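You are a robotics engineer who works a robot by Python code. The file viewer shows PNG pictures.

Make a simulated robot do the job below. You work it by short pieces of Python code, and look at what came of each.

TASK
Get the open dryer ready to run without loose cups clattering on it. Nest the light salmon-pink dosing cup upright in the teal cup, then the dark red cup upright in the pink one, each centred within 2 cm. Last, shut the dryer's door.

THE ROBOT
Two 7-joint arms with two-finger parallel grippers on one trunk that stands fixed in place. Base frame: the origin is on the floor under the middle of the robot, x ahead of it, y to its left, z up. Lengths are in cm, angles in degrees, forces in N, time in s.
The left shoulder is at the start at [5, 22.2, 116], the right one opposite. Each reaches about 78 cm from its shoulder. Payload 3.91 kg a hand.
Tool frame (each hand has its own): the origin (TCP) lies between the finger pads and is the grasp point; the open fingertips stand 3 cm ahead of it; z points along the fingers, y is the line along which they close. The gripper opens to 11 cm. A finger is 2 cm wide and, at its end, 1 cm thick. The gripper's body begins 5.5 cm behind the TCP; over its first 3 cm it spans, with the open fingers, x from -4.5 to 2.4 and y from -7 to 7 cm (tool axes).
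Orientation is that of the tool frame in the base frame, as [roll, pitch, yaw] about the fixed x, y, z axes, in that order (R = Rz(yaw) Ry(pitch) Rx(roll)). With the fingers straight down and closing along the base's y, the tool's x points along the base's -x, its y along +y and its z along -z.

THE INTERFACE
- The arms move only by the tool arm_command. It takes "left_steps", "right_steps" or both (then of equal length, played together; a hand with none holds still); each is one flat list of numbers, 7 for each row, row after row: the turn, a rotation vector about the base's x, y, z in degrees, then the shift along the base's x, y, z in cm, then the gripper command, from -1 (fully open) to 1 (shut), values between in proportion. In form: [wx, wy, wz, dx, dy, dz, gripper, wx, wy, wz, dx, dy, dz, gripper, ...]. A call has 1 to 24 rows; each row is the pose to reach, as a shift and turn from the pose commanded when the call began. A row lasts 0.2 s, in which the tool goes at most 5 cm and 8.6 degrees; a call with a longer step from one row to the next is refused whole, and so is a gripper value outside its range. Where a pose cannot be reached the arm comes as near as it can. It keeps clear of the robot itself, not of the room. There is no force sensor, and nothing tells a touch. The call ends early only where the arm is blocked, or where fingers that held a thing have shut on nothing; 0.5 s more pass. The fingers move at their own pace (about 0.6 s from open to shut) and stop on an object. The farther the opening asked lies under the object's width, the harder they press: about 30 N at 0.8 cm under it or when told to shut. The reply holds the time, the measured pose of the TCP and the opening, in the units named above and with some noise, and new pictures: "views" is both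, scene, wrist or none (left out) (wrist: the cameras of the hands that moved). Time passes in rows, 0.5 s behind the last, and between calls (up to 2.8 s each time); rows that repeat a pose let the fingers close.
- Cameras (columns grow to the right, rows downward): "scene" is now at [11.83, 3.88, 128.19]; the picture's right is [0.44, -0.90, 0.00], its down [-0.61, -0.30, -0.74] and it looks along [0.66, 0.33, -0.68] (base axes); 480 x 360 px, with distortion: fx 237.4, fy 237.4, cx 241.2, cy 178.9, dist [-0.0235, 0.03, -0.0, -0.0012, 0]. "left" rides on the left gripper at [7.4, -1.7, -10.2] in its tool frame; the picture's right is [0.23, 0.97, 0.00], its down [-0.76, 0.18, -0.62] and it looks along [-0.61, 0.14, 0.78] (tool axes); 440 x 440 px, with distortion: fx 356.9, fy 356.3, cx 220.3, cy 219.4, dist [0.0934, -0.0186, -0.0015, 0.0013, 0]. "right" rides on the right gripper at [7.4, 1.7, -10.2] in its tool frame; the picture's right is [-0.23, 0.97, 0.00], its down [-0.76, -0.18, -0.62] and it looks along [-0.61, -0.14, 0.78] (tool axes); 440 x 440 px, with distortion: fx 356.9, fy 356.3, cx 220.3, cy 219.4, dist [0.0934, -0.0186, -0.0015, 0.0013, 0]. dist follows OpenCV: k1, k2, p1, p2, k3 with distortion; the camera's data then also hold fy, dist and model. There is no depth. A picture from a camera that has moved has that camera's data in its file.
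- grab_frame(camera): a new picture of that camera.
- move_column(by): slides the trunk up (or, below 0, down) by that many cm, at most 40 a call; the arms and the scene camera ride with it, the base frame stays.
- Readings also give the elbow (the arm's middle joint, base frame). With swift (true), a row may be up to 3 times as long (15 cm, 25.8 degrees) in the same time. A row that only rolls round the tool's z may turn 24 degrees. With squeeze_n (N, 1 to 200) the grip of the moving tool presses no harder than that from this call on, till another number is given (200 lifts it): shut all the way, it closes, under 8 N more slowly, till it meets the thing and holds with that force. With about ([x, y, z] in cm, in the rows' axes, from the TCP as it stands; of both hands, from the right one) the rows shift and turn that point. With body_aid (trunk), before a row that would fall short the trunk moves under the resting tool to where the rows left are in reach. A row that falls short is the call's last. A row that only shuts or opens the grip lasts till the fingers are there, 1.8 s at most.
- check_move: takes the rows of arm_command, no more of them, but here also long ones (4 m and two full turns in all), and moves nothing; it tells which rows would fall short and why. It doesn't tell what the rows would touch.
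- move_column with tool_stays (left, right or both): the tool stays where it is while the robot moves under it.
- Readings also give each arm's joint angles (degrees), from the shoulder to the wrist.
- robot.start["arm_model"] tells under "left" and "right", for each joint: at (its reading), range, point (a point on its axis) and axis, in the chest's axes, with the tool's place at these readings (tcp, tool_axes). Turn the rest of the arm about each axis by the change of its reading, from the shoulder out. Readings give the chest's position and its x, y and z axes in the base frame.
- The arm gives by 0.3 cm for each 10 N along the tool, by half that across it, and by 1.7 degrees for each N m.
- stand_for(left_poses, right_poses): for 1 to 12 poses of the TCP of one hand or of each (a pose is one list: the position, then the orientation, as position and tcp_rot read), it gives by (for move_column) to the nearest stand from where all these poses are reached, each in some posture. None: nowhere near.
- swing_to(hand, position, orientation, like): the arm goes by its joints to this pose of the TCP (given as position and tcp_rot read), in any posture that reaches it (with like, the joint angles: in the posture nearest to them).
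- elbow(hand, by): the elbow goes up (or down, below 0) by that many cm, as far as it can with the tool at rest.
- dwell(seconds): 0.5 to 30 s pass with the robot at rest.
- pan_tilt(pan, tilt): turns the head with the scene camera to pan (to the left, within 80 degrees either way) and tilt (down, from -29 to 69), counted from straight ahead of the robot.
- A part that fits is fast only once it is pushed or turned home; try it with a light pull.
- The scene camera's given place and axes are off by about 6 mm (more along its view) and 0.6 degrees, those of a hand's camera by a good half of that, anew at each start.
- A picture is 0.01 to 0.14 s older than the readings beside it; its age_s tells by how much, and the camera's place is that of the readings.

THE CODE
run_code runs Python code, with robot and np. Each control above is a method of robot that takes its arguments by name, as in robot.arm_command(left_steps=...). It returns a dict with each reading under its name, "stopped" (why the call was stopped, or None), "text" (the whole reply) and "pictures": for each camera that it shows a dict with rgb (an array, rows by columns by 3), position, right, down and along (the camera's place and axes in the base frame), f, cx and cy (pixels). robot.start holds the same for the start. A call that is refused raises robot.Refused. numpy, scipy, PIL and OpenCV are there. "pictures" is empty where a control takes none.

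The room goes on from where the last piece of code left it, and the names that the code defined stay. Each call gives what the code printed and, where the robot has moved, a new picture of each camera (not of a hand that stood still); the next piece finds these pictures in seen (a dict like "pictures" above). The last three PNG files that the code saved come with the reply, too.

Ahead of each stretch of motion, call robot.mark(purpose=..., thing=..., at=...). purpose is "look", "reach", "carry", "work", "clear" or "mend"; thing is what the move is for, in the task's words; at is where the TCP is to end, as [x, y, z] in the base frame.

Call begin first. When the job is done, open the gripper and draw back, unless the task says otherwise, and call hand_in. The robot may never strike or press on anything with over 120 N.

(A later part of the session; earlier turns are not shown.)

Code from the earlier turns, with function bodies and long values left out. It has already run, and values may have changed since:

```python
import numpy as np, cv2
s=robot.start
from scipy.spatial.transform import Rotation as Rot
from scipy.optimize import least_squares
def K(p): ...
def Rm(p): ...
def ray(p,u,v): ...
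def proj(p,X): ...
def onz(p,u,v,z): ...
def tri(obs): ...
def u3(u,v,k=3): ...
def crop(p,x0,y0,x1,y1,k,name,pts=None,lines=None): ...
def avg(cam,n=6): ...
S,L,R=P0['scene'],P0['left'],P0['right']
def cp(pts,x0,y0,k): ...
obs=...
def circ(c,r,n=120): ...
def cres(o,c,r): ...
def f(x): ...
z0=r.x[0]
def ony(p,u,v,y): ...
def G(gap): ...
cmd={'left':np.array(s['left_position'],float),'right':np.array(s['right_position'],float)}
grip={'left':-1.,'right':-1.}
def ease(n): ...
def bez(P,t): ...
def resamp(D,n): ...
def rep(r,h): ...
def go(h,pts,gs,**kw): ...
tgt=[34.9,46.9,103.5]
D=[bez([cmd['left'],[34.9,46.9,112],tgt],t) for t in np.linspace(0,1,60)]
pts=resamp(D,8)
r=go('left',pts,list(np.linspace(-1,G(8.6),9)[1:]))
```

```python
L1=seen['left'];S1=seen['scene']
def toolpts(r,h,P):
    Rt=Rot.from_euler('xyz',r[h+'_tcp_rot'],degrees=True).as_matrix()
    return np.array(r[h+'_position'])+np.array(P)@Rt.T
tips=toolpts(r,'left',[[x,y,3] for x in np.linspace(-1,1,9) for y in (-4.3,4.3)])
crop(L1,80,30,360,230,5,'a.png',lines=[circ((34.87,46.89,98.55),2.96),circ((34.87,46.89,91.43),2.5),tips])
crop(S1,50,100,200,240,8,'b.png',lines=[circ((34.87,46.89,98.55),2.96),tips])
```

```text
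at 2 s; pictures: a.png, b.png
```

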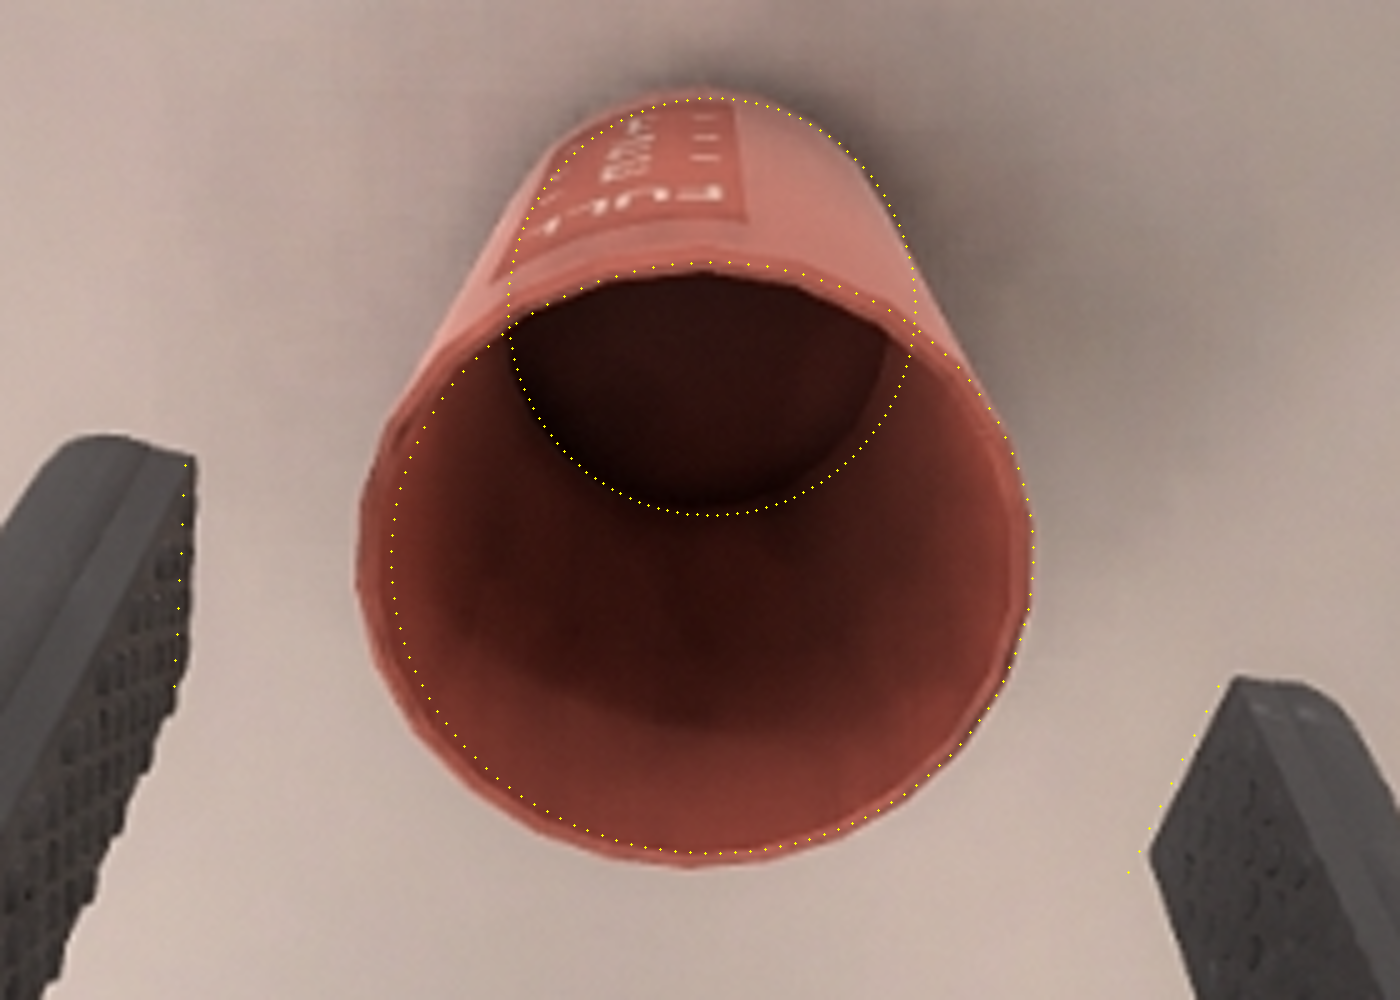

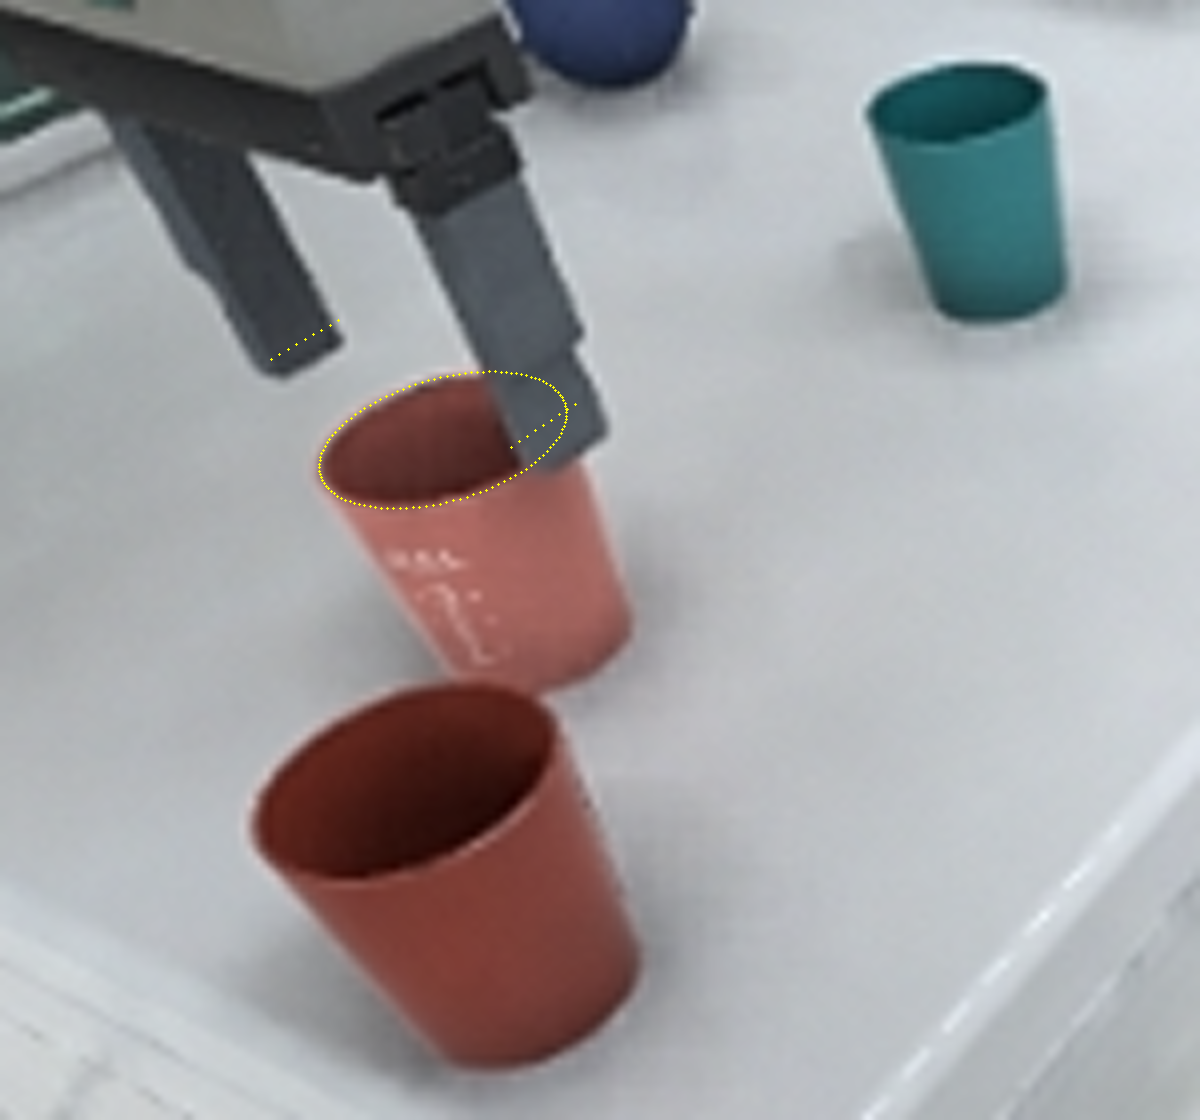

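```python
o_r=[obs['pr'][1],(L1,cp([(356,570),(385,430),(500,305),(600,262),(705,245),(815,265),(910,315),(1010,430),(1033,570),(1005,680),(915,792),(775,858),(690,869),(545,835),(415,725)],80,30,5))]
o_i=[(L1,cp([(380,570),(515,322),(705,271),(805,287),(890,330),(1010,570),(985,670),(690,848),(550,815)],80,30,5))]
o_b=[obs['pb'][1],(L1,cp([(545,150),(610,105),(690,88),(770,100),(835,140),(870,185)],80,30,5))]
o_bi=[(L1,cp([(508,340),(560,440),(700,503),(820,455),(885,350)],80,30,5))]
def f(x): return cres(o_r,(x[0],x[1],x[2]),x[3])+cres(o_i,(x[0],x[1],x[2]),x[6])+cres(o_b,(x[0],x[1],x[4]),x[5])+cres(o_bi,(x[0],x[1],x[7]),x[8])
q=least_squares(f,[34.9,46.9,98.6,3,91.4,2.5,2.8,91.7,2.3]);print(q.x.round(2),np.std(q.fun))
```

```text
[34.51 46.66 99.32  2.93 92.01  2.39  2.75 92.47  2.25] 0.04482696583496352
at 2 s; pictures: none, as the robot has not moved
```

```python
tgt=np.array([34.6,46.65,100.75])
robot.mark(purpose='reach',thing='light salmon-pink dosing cup',at=list(tgt))
pts=list(resamp([cmd['left'],tgt],3))+[tgt]
r=go('left',pts,[G(8.2),G(7.8),G(7.4),1],squeeze_n=12)
```

```text
None 4.4 [34.7, 46.6, 100.81] [-179.7, -0.1, 179.9] 5.9 [4.0, 105.5, -9.2, 105.6, 103.9, -81.3, 12.6] [6.43, 50.86, 123.8] [0.13, -0.02, 115.98]
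at 4 s; pictures: scene, left
```

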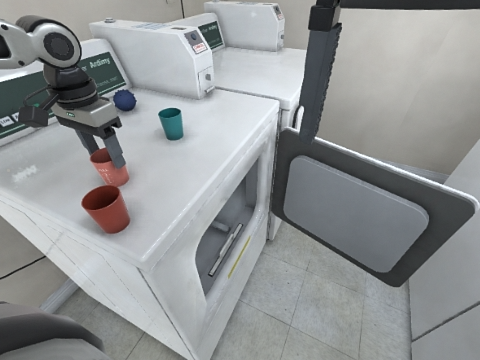

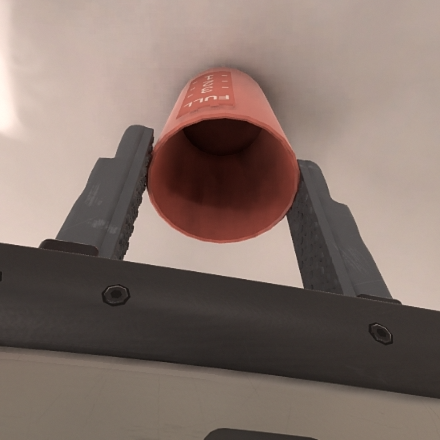

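```python
L2=seen['left'];r2=r
tgt=np.array([55.1,46.6,110.2])
robot.mark(purpose='carry',thing='light salmon-pink dosing cup',at=[55.1,46.6,103.3])
c=cmd['left']
D=[bez([c,c+[0,0,9],c+[5,0,10.5],tgt],t) for t in np.linspace(0,1,80)]
pts=resamp(D,13)
r=go('left',pts,1)
L3=seen['left'] 
```

```text
None 7.5 [55.06, 46.61, 110.29] [179.9, 0.1, 179.9] 5.9 [-59.9, 144.8, 32.9, 33.7, 134.6, -91.4, -13.6] [27.5, 38.57, 127.19] [0.12, -0.01, 115.98]
at 7 s; pictures: scene, left
```

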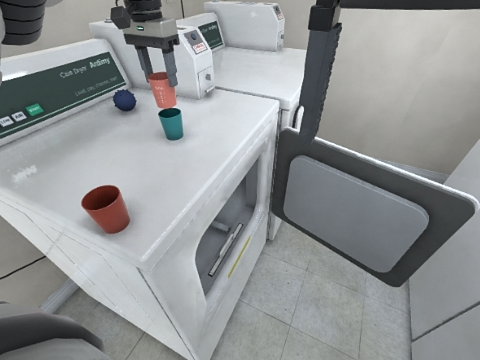

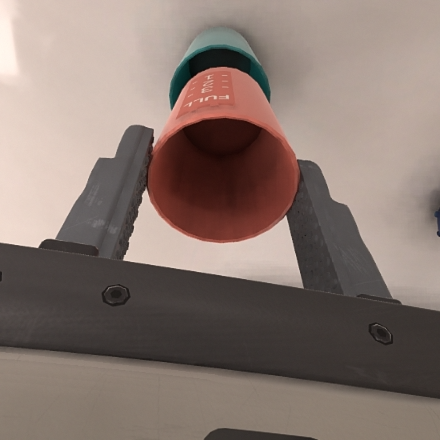

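```python
L3=seen['left'];S3=seen['scene'];r3=r
crop(L3,140,10,310,130,8,'a.png')
crop(S3,130,55,210,150,12,'b.png')
crop(L3,130,100,320,255,7,'c.png')
```

```text
at 7 s; pictures: a.png, b.png, c.png
```

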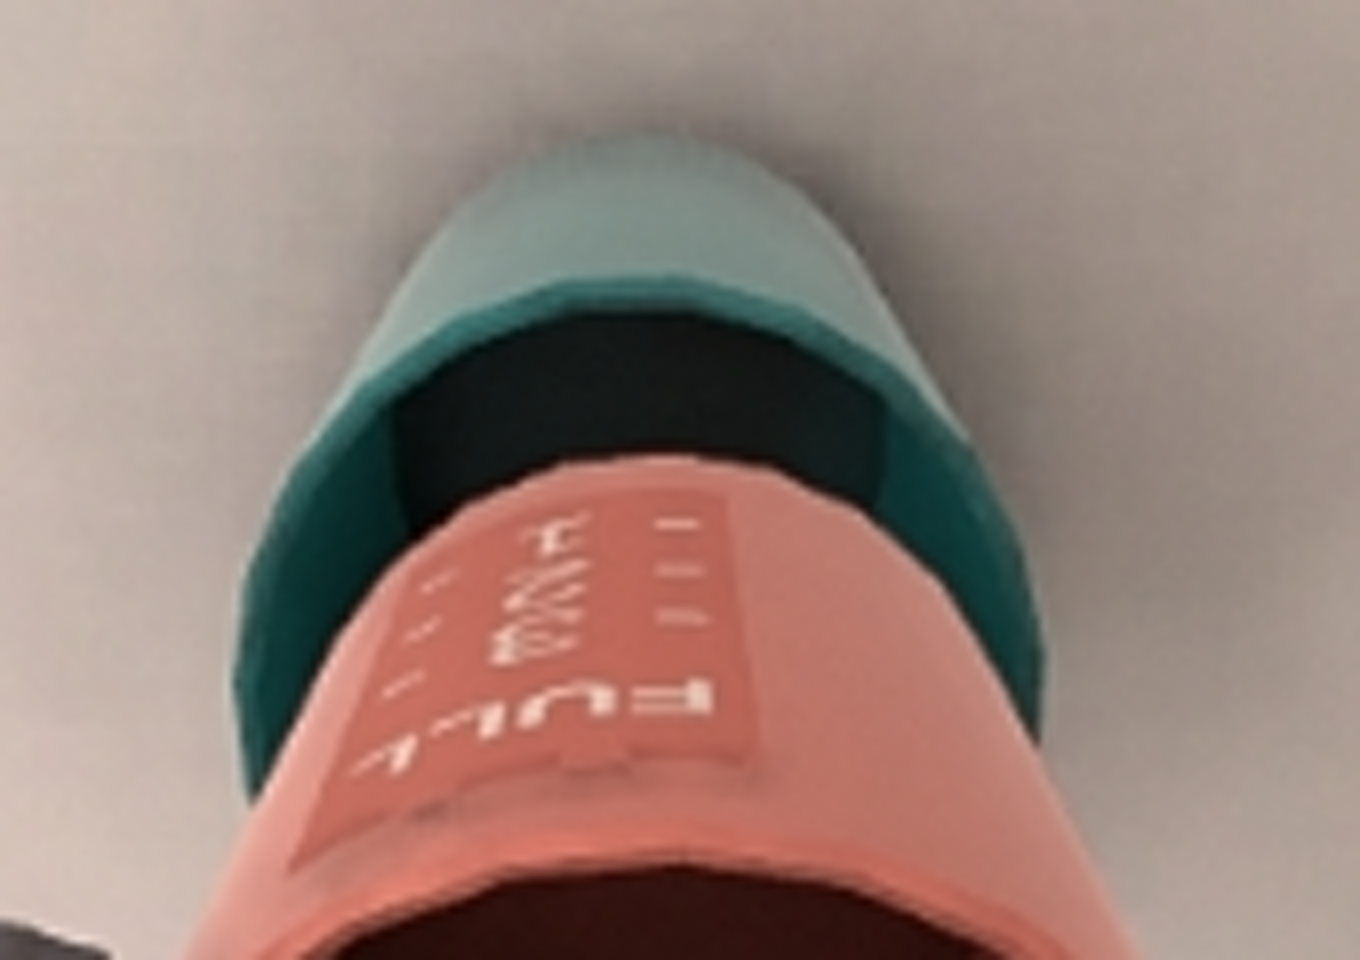

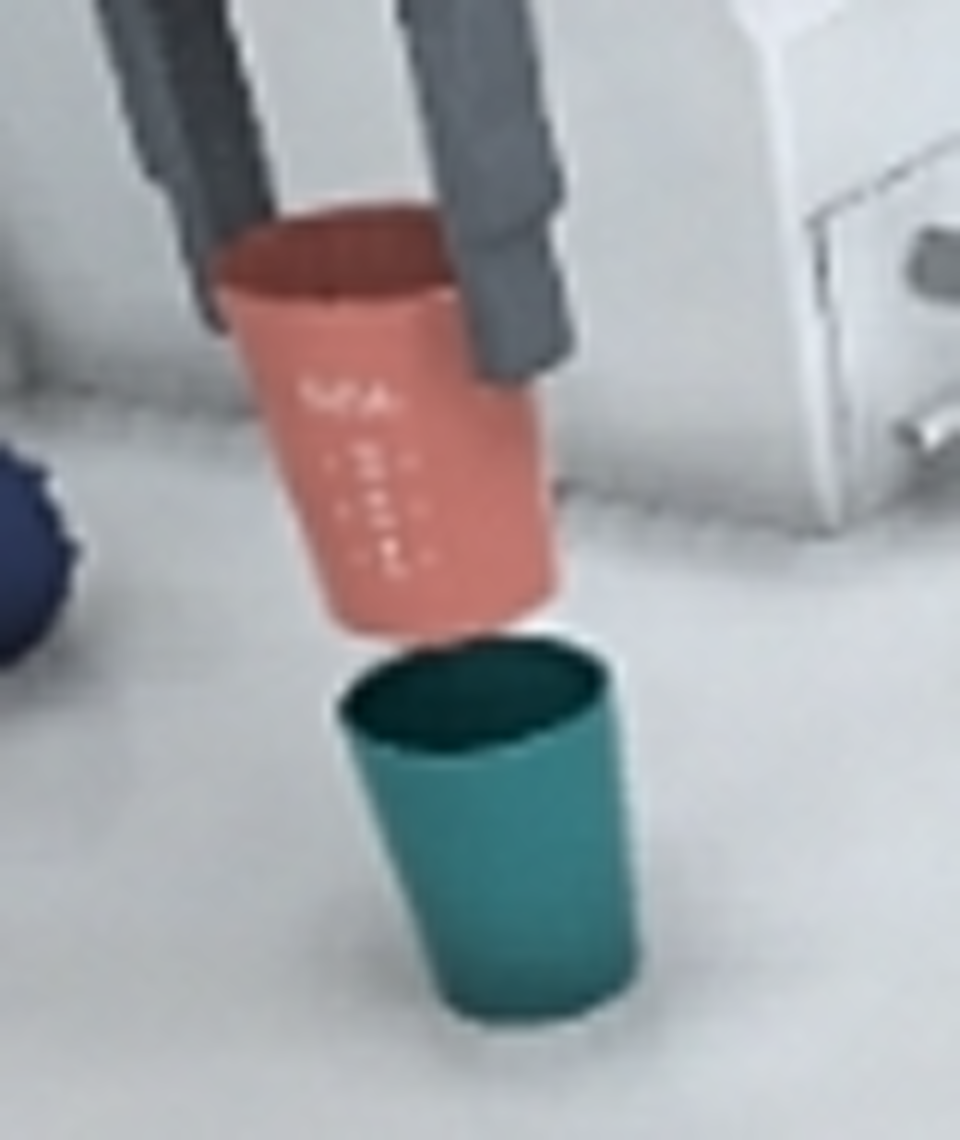

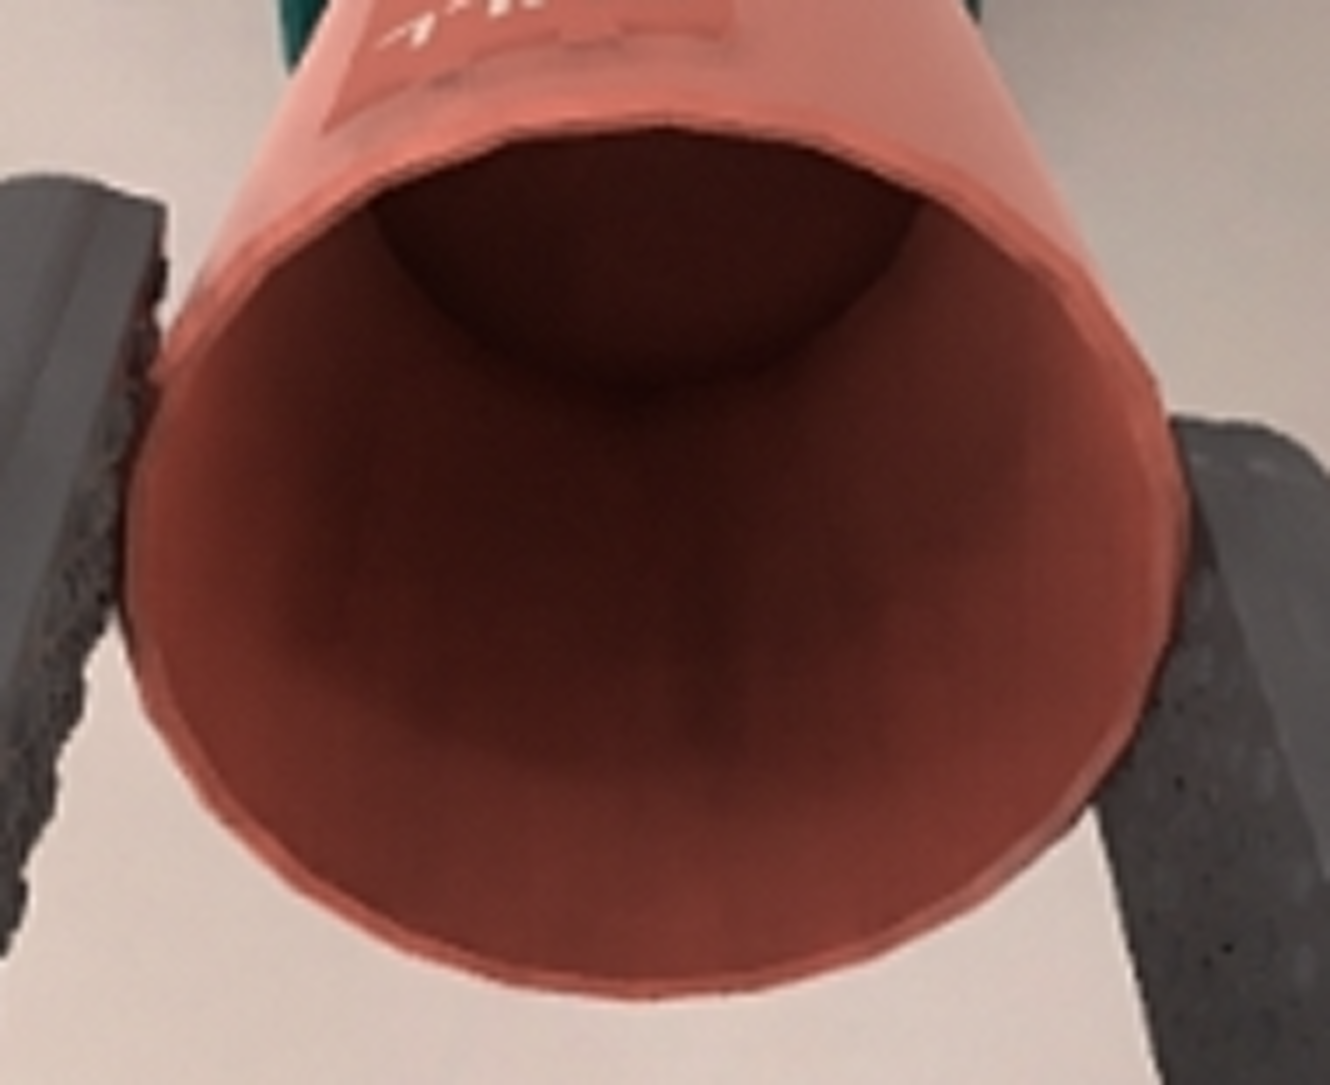

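```python
def fitc(o,x0,r=None,z=None):
    if r is not None: q=least_squares(lambda x:cres(o,x,r),x0); return q.x.round(2),round(np.std(q.fun),3)
    q=least_squares(lambda x:cres(o,(x[0],x[1],z),x[2]),[x0[0],x0[1],2.7]); return q.x.round(2),round(np.std(q.fun),3)
t_r=[(L3,cp([(250,800),(232,680),(245,570),(290,470),(360,385),(460,315),(570,281),(690,275),(800,305),(895,362),(970,445),(1022,545),(1046,655)],140,10,8))]
t_b=[(L3,cp([(430,225),(500,165),(580,135),(660,130),(740,152),(820,210)],140,10,8))]
p_b=[(L3,cp([(400,555),(475,497),(560,463),(670,452),(770,467),(865,512),(935,575)],140,10,8))]
p_r=[(L3,cp([(122,560),(145,700),(290,890),(410,960),(650,1001),(870,958),(1070,825),(1175,610),(1188,490),(1155,375),(1075,255),(960,175),(820,115),(665,95),(500,112),(360,175),(240,255),(160,375)],130,100,7))]
print('teal rim',fitc(t_r,[55,46.6,99.3],r=2.95),fitc(t_r,[55,46.6],z=99.25))
print('teal base',fitc(t_b,[55,46.6],z=92))
print('pink rim',fitc(p_r,[55,46.6,108.7],r=2.95))
print('pink base',fitc(p_b,[55,46.6],z=101.45),fitc(p_b,[55,46.6,101.4],r=2.4))
```

```text
teal rim (array([55.09, 46.42, 99.54]), np.float64(0.008)) (array([55.19, 46.45,  2.99]), np.float64(0.008))
teal base (array([55.32, 46.38,  2.54]), np.float64(0.004))
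pink rim (array([ 55.04,  46.58, 108.64]), np.float64(0.027))
pink base (array([55.13, 46.56,  2.48]), np.float64(0.005)) (array([ 54.88,  46.51, 102.07]), np.float64(0.005))
at 7 s; pictures: none, as the robot has not moved
```

```python
tgt=np.array([55.2,46.46,103.7])
robot.mark(purpose='carry',thing='light salmon-pink dosing cup',at=list(tgt))
c=cmd['left']
pts=resamp([c,[55.2,46.46,109.0],tgt],7)
r=go('left',pts,1)
```

```text
None 9.2 [55.18, 46.24, 104.58] [-179.8, 0.7, 180.0] 5.99 [-62.7, 141.6, 33.3, 41.4, 133.5, -82.6, -10.7] [27.17, 39.75, 125.64] [-0.12, -0.11, 116.0]
at 9 s; pictures: scene, left
```

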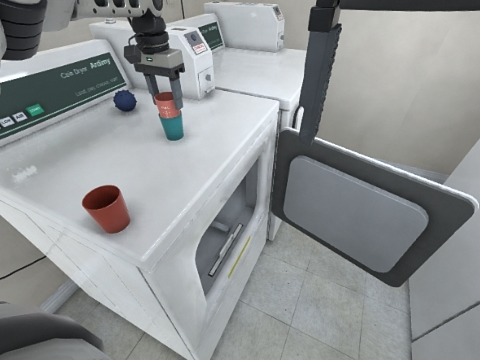

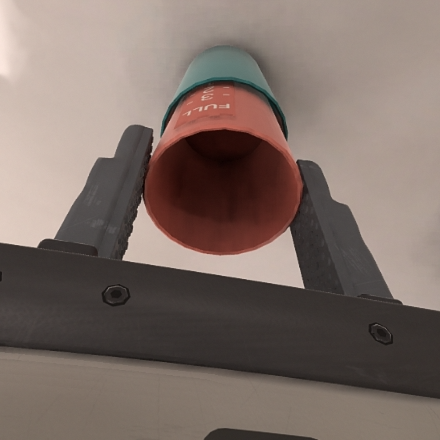

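```python
L4=seen['left'];S4=seen['scene'];r4=r
crop(L4,120,30,330,270,5,'a.png')
crop(S4,130,70,210,150,12,'b.png')
```

```text
at 9 s; pictures: a.png, b.png
```

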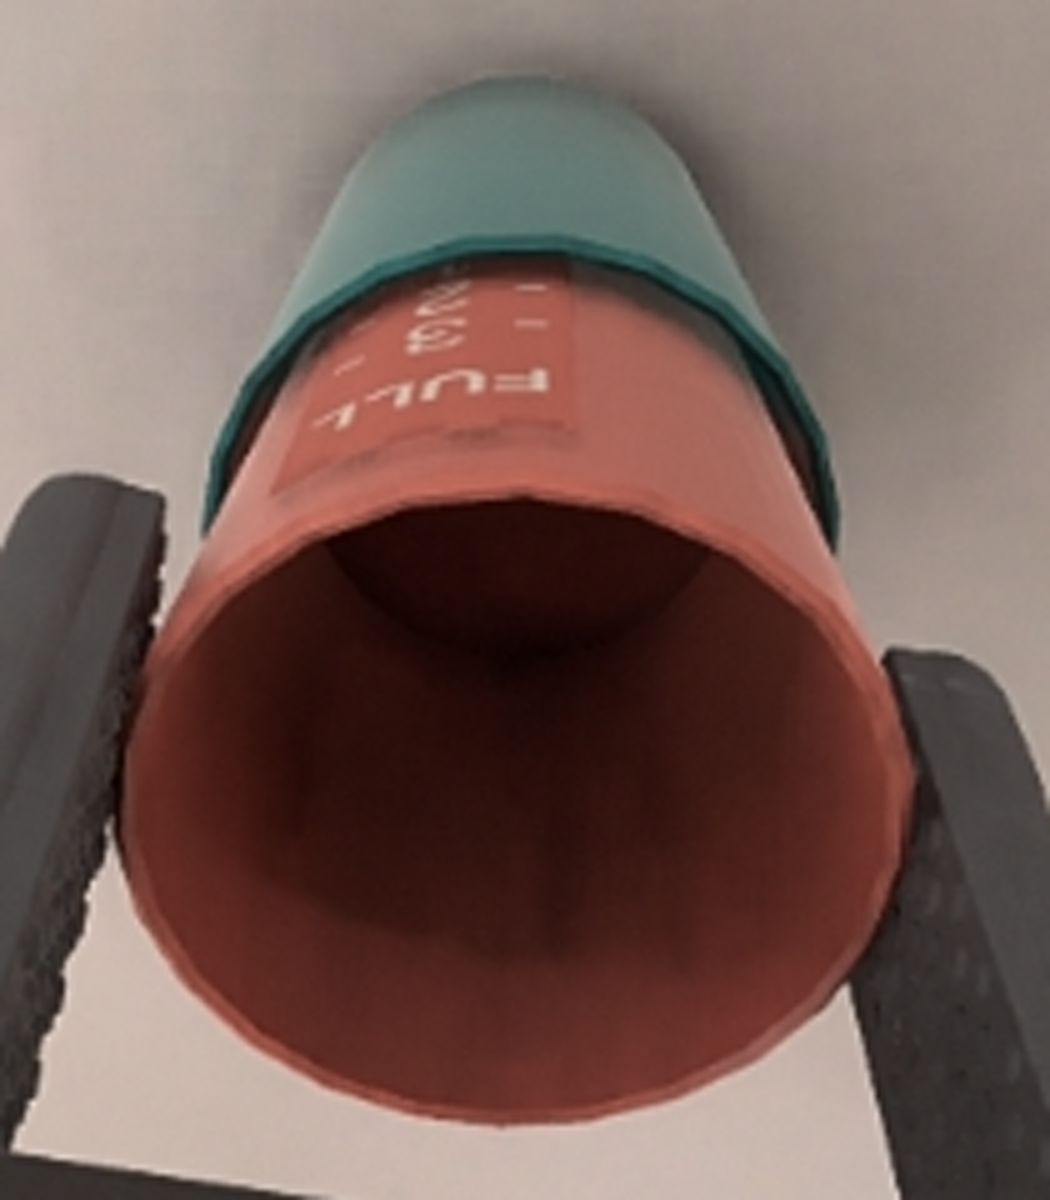

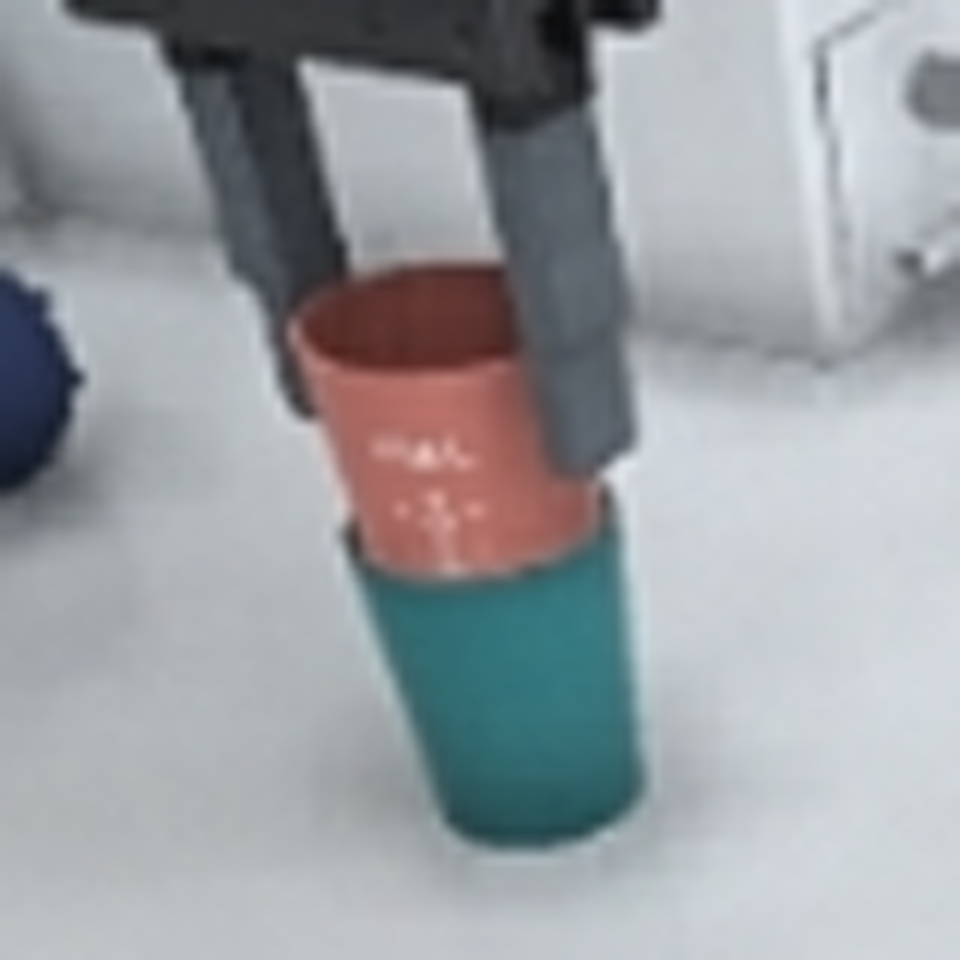

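```python
t_r4=[(L4,cp([(201,530),(210,450),(243,385),(297,320),(370,267),(455,239),(560,234),(650,260),(722,303),(785,365),(825,440),(841,525)],120,30,5))]
p_r4=[(L4,cp([(117,820),(130,905),(185,990),(330,1092),(510,1128),(700,1098),(850,985),(905,860),(914,775),(885,670),(830,590),(750,528),(640,488),(520,475),(405,485),(300,528),(205,590),(145,680)],120,30,5))]
print('teal rim',fitc(t_r4,[55,46.6,99.3],r=2.97),fitc(t_r,[55,46.6,99.3],r=2.97))
print('pink rim',fitc(p_r4,[55,46.6,103.7],r=2.97),fitc(p_r,[55,46.6,108.7],r=2.97))
print('red',fitc([obs['rr'][1]],[25.6,37.3],z=99.25),'pink in the same view',fitc([obs['pr'][1]],[34.5,46.6],z=99.25))
print('red S',fitc([obs['rr'][0]],[25.6,37.3],z=98.7),'pink in the same view',fitc([obs['pr'][0]],[34.5,46.6],z=98.7))
```

```text
teal rim (array([55.16, 46.4 , 99.35]), np.float64(0.013)) (array([55.14, 46.43, 99.4 ]), np.float64(0.008))
pink rim (array([ 55.2 ,  46.38, 103.81]), np.float64(0.024)) (array([ 55.09,  46.59, 108.56]), np.float64(0.027))
red (array([25.62, 37.39,  2.97]), np.float64(0.016)) pink in the same view (array([34.48, 46.69,  2.91]), np.float64(0.031))
red S (array([25.89, 37.4 ,  2.94]), np.float64(0.068)) pink in the same view (array([34.77, 46.68,  2.93]), np.float64(0.071))
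at 9 s; pictures: none, as the robot has not moved
```

```python
def chk(h,pts,start=None):
    rows=[]
    for p in pts: rows+=[0,0,0,*(np.array(p)-cmd[h]),0]
    t=robot.check_move(**{h+'_steps':[float(x) for x in rows]})['text'];print(t);return t
up=np.array([55.2,46.42,104.6]);red=np.array([25.72,37.3,100.75])
top=up+[0,0,2.6]
D=[bez([top,top+[-1,0,5],red+[0,0,14],red+[0,0,2.7]],t) for t in np.linspace(0,1,80)]
pts=list(resamp(D,13))
t=chk('left',[up,top]+pts+[red])
if 'every row' in t:
    robot.mark(purpose='clear',thing='light salmon-pink dosing cup',at=list(top))
    r=go('left',[up-[0,0,.2],up-[0,0,.1],up,up+[0,0,.9],top],G(8.6))
    if r['left_finger_gap']>8 and not r['stopped']:
        robot.mark(purpose='reach',thing='dark red cup',at=list(red))
        r=go('left',pts,G(8.6))
```

```text
every row is in reach
None 10.5 [55.22, 46.55, 107.19] [179.9, 0.1, 180.0] 8.63 [-61.4, 143.0, 33.7, 37.8, 133.4, -87.2, -11.8] [27.31, 39.32, 126.17] [-0.02, -0.04, 116.01]
None 13.5 [25.66, 37.16, 103.47] [-180.0, 0.1, 180.0] 8.63 [34.2, 115.0, -30.3, 134.4, 109.2, -80.2, 29.3] [-0.22, 49.53, 126.62] [-0.01, -0.02, 116.06]
at 14 s; pictures: scene, left
```

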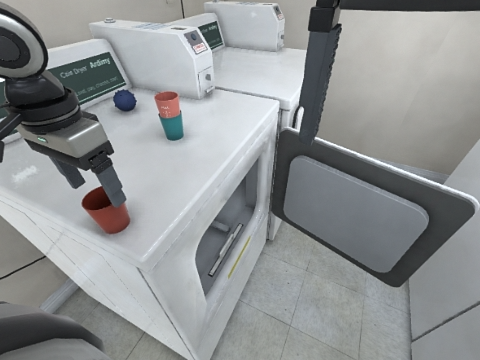

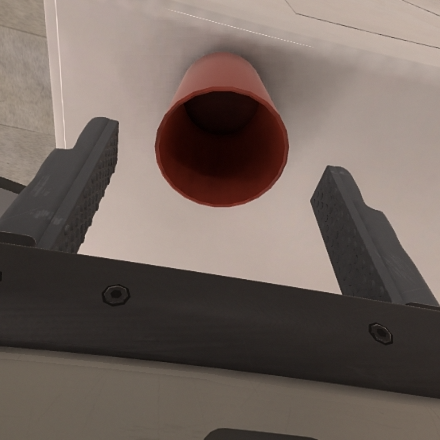

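```python
L5=seen['left'];S5=seen['scene']
crop(L5,120,30,330,230,5,'a.png',lines=[circ((25.65,37.3,99.3),2.96)])
crop(S5,130,70,210,150,12,'b.png')
```

```text
at 14 s; pictures: a.png, b.png
```

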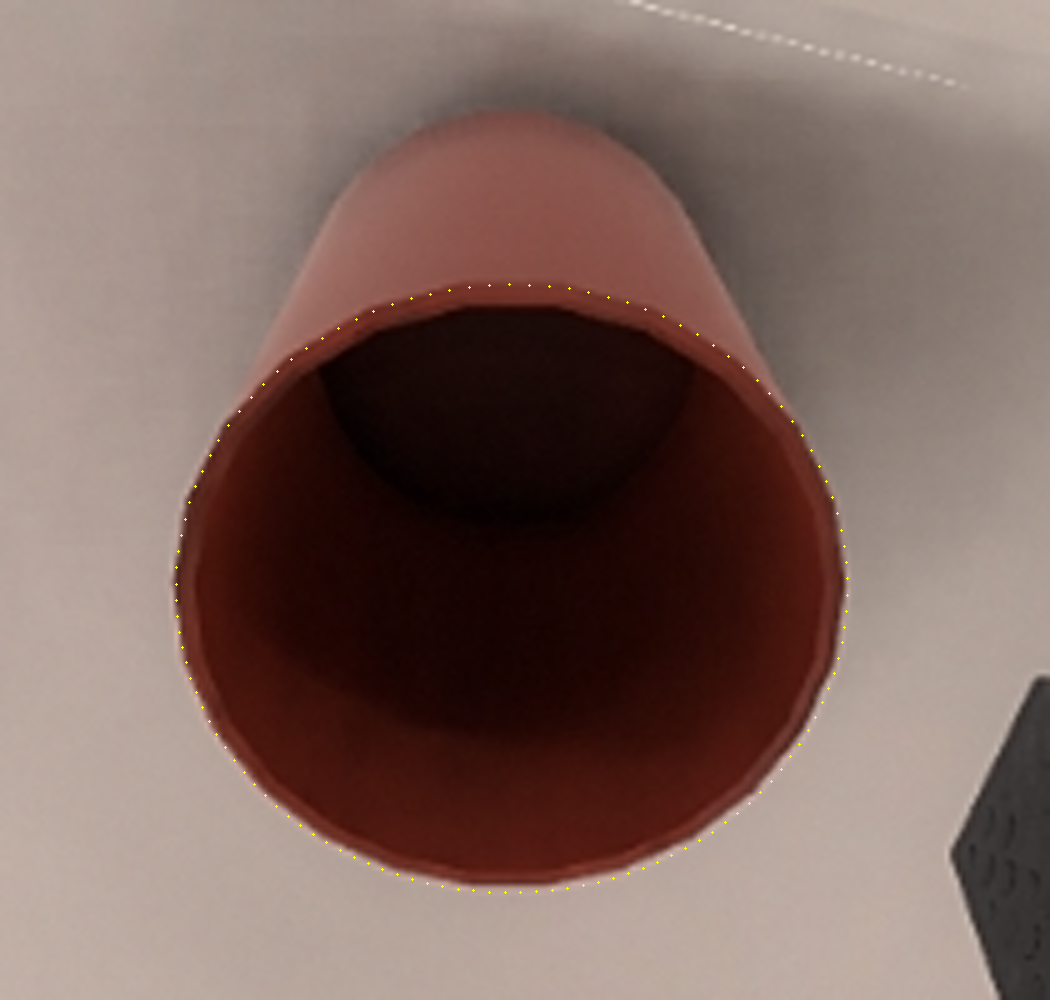

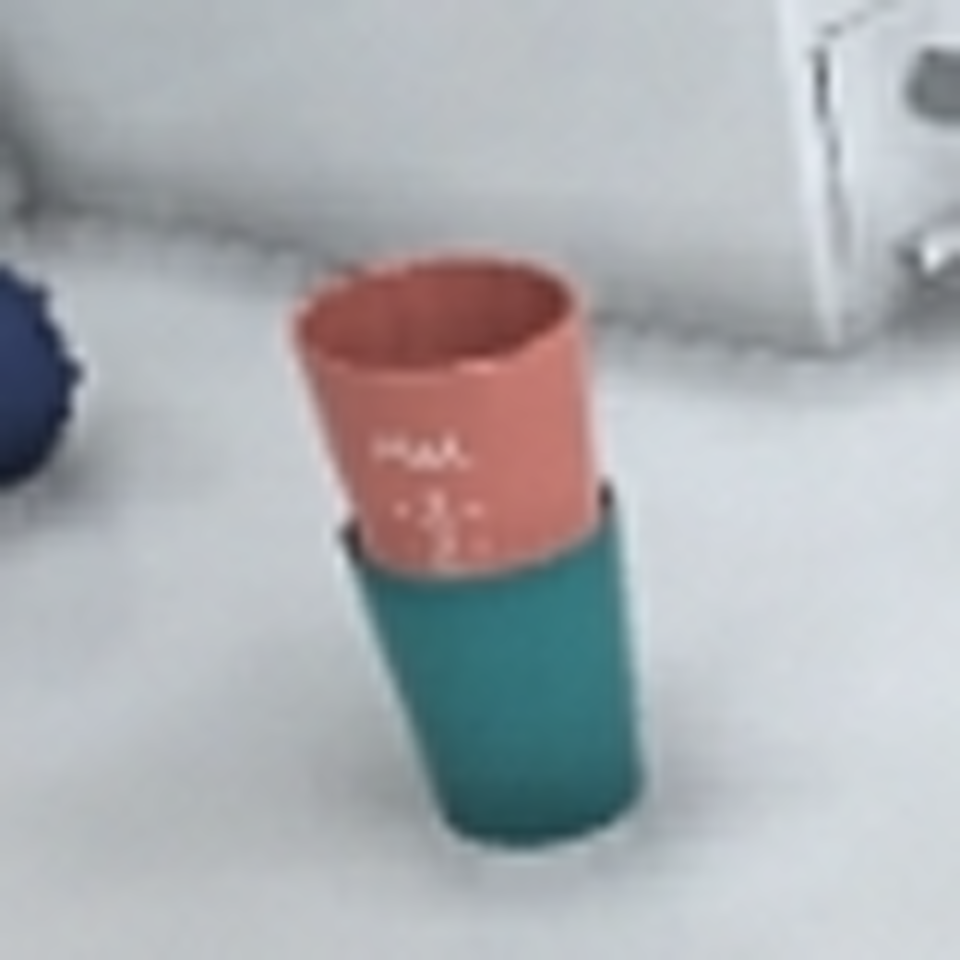

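```python
tgt=np.array([25.66,37.33,100.75])
robot.mark(purpose='reach',thing='dark red cup',at=list(tgt))
pts=list(resamp([cmd['left'],tgt],3))+[tgt]
r=go('left',pts,[G(8.2),G(7.8),G(7.4),1],squeeze_n=12)
tgt=np.array([55.2,46.45,114.3]);c=cmd['left']
D=[bez([c,c+[0,0,10],c+[10,3,14.8],tgt],t) for t in np.linspace(0,1,80)]
pts=resamp(D,16)
t=chk('left',pts)
```

```text
None 15.6 [25.63, 37.42, 100.78] [179.9, 0.1, 180.0] 5.82 [32.6, 114.1, -34.7, 135.5, 104.6, -76.0, 30.1] [0.41, 49.99, 126.41] [-0.01, -0.03, 116.06]
every row is in reach
at 16 s; pictures: scene, left
```

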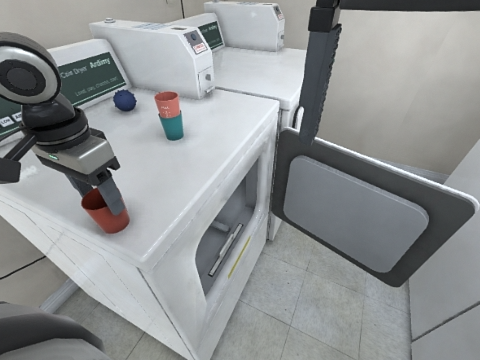

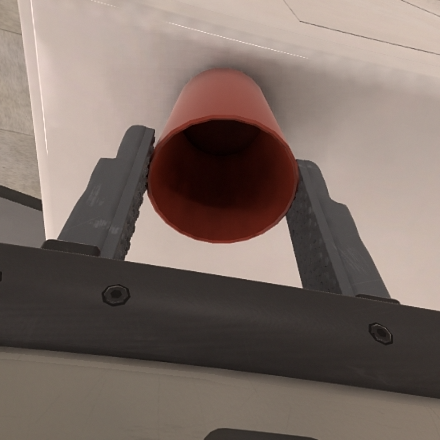

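```python
robot.mark(purpose='carry',thing='dark red cup',at=[55.2,46.45,109.5])
r=go('left',pts,1)
```

```text
None 19.4 [55.1, 46.46, 114.18] [-180.0, 0.0, 180.0] 5.82 [-63.2, 146.7, 49.4, 22.6, 121.2, -101.4, -15.6] [28.58, 37.14, 126.22] [-0.01, -0.01, 116.03]
at 19 s; pictures: scene, left
```

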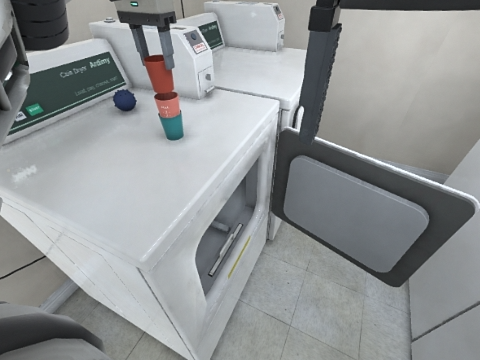

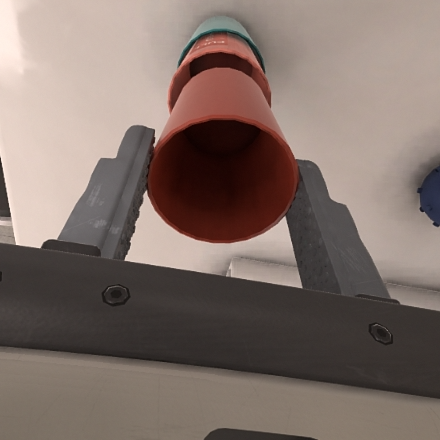

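```python
L6=seen['left'];S6=seen['scene']
crop(L6,130,0,320,255,5,'a.png',lines=[circ((55.2,46.4,103.8),2.97),circ((55.12,46.44,112.5),2.96),circ((55.15,46.43,105.3),2.5)])
crop(S6,125,40,215,150,10,'b.png')
```

```text
at 19 s; pictures: a.png, b.png
```

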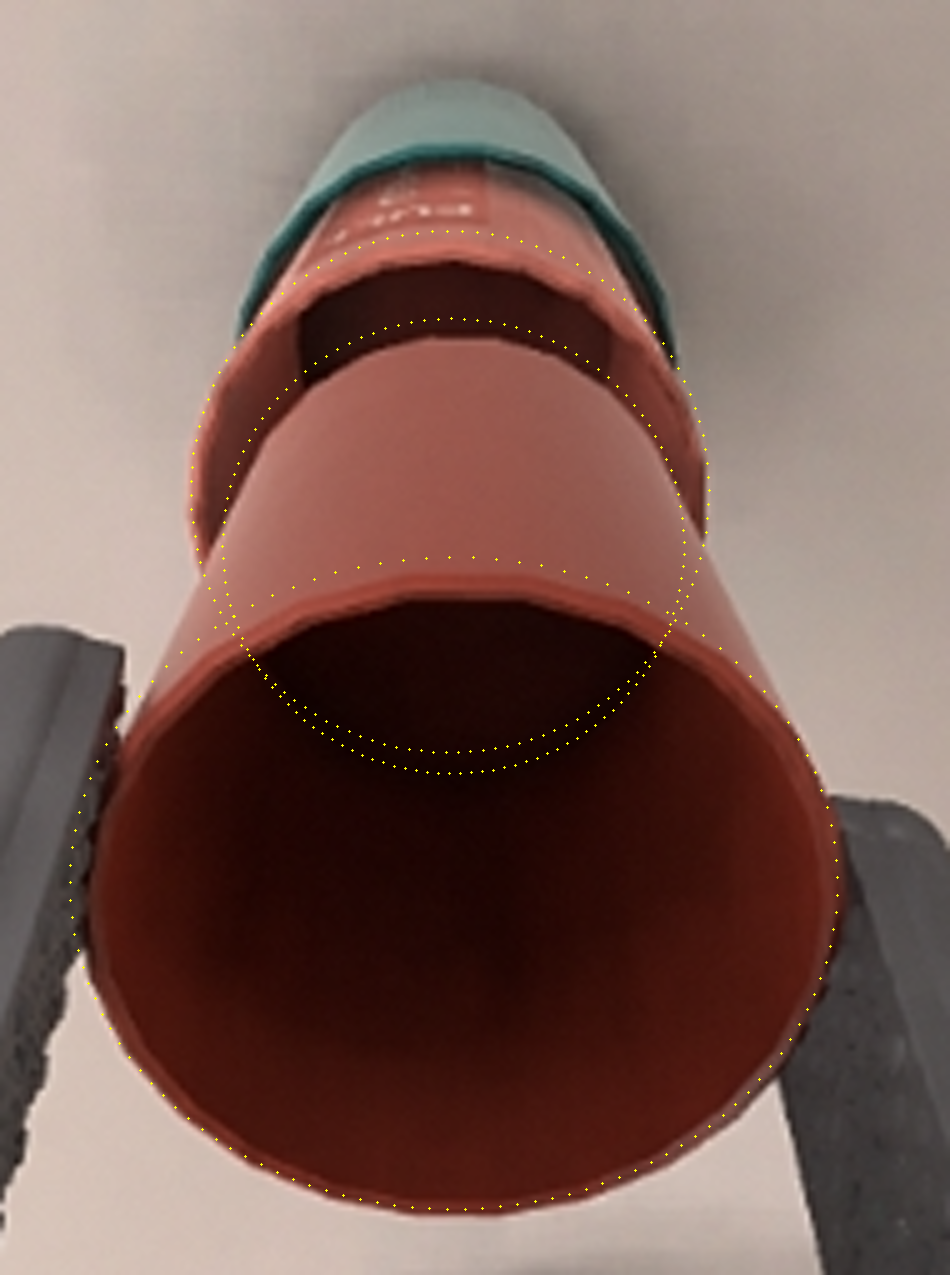

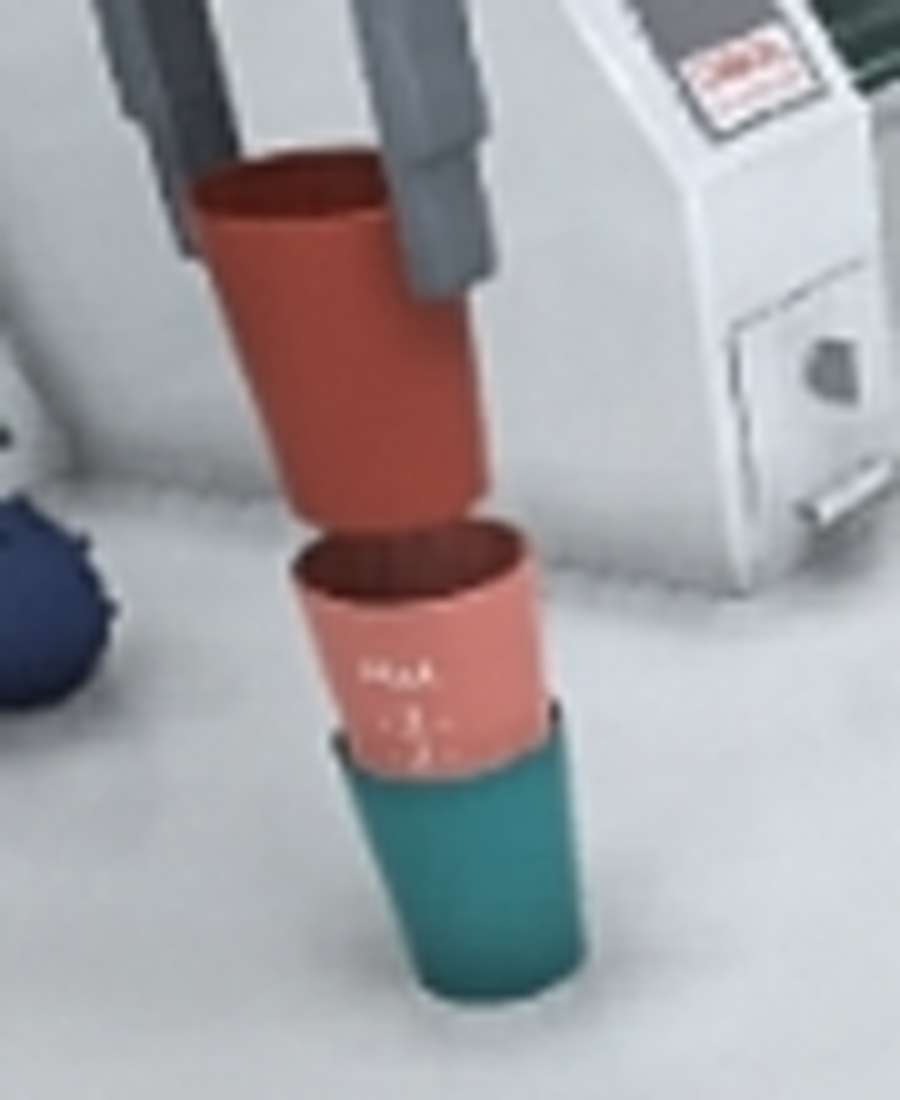

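```python
tgt=np.array([55.25,46.4,109.55])
robot.mark(purpose='carry',thing='dark red cup',at=list(tgt))
r=go('left',resamp([cmd['left'],tgt],6),1)
```

```text
None 20.9 [55.25, 46.24, 109.9] [180.0, 0.3, -179.9] 5.82 [-63.2, 141.4, 49.0, 34.9, 120.6, -94.1, -10.0] [27.13, 39.5, 125.83] [-0.07, -0.14, 116.17]
at 21 s; pictures: scene, left
```

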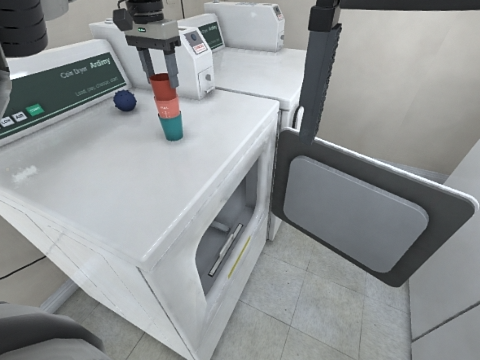

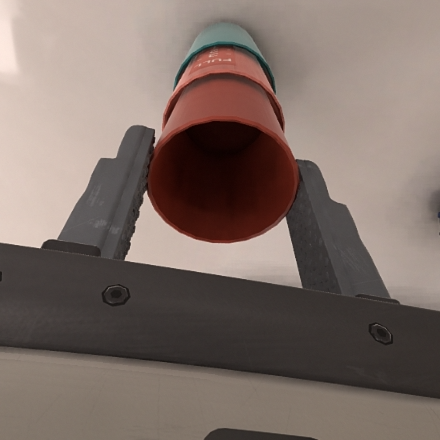

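```python
up=np.array([55.25,46.35,109.85]);top=up+[-0.3,0,2.4];park=np.array([32,44,120.])
D=[bez([top,top+[-2,0,4],park+[9,1,-1],park],t) for t in np.linspace(0,1,80)]
pts=[up,up,up+[0,0,.2],up+[0,0,1.1],top]+list(resamp(D,10))
t=chk('left',pts)
if 'every row' in t:
    robot.mark(purpose='clear',thing='dark red cup',at=list(park))
    r=go('left',pts,G(9.5))
```

```text
every row is in reach
None 24.3 [32.07, 43.86, 119.97] [-180.0, 0.1, -179.8] 9.5 [5.0, 112.2, 20.7, 97.7, 117.3, -110.6, 16.0] [5.62, 49.44, 127.99] [-0.04, -0.04, 115.88]
at 24 s; pictures: scene, left
```

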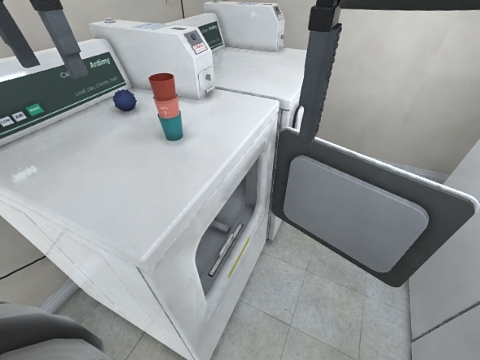

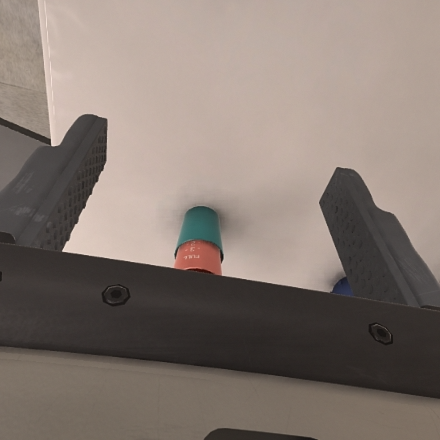

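```python
S7=avg('scene');R7=avg('right')
crop(S7,125,50,215,150,10,'a.png',lines=[circ((55.5,46.8,z),2.9) for z in (98.56,103.0,107.45)])
Rd=Rot.from_euler('xyz',[180,0,180],degrees=True)
def ori(yaw,tilt,spin=0): return Rot.from_euler('z',yaw,degrees=True)*Rot.from_euler('y',-tilt,degrees=True)*Rot.from_euler('z',spin,degrees=True)*Rd
def pose(tip,Ro): return [float(x) for x in list(np.array(tip)-3*Ro.apply([0,0,1]))+list(Ro.as_euler('xyz',degrees=True))]
for tip in [(76,-25,82),(78,-25,81),(80,-25,80)]:
    for tilt in (40,45,50,55):
        print(tip,tilt,robot.stand_for(right_poses=[pose(tip,ori(-5,tilt))]))
```

```text
(76, -25, 82) 40 {'stopped': None, 'text': 'by: None', 'by': None, 'pictures': {}}
(76, -25, 82) 45 {'stopped': None, 'text': 'by: -20.0', 'by': -20.0, 'pictures': {}}
(76, -25, 82) 50 {'stopped': None, 'text': 'by: -20.0', 'by': -20.0, 'pictures': {}}
(76, -25, 82) 55 {'stopped': None, 'text': 'by: -20.0', 'by': -20.0, 'pictures': {}}
(78, -25, 81) 40 {'stopped': None, 'text': 'by: None', 'by': None, 'pictures': {}}
(78, -25, 81) 45 {'stopped': None, 'text': 'by: None', 'by': None, 'pictures': {}}
(78, -25, 81) 50 {'stopped': None, 'text': 'by: None', 'by': None, 'pictures': {}}
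(78, -25, 81) 55 {'stopped': None, 'text': 'by: -20.0', 'by': -20.0, 'pictures': {}}
(80, -25, 80) 40 {'stopped': None, 'text': 'by: None', 'by': None, 'pictures': {}}
(80, -25, 80) 45 {'stopped': None, 'text': 'by: None', 'by': None, 'pictures': {}}
(80, -25, 80) 50 {'stopped': None, 'text': 'by: None', 'by': None, 'pictures': {}}
(80, -25, 80) 55 {'stopped': None, 'text': 'by: None', 'by': None, 'pictures': {}}
at 24 s; pictures: scene, a.png
```

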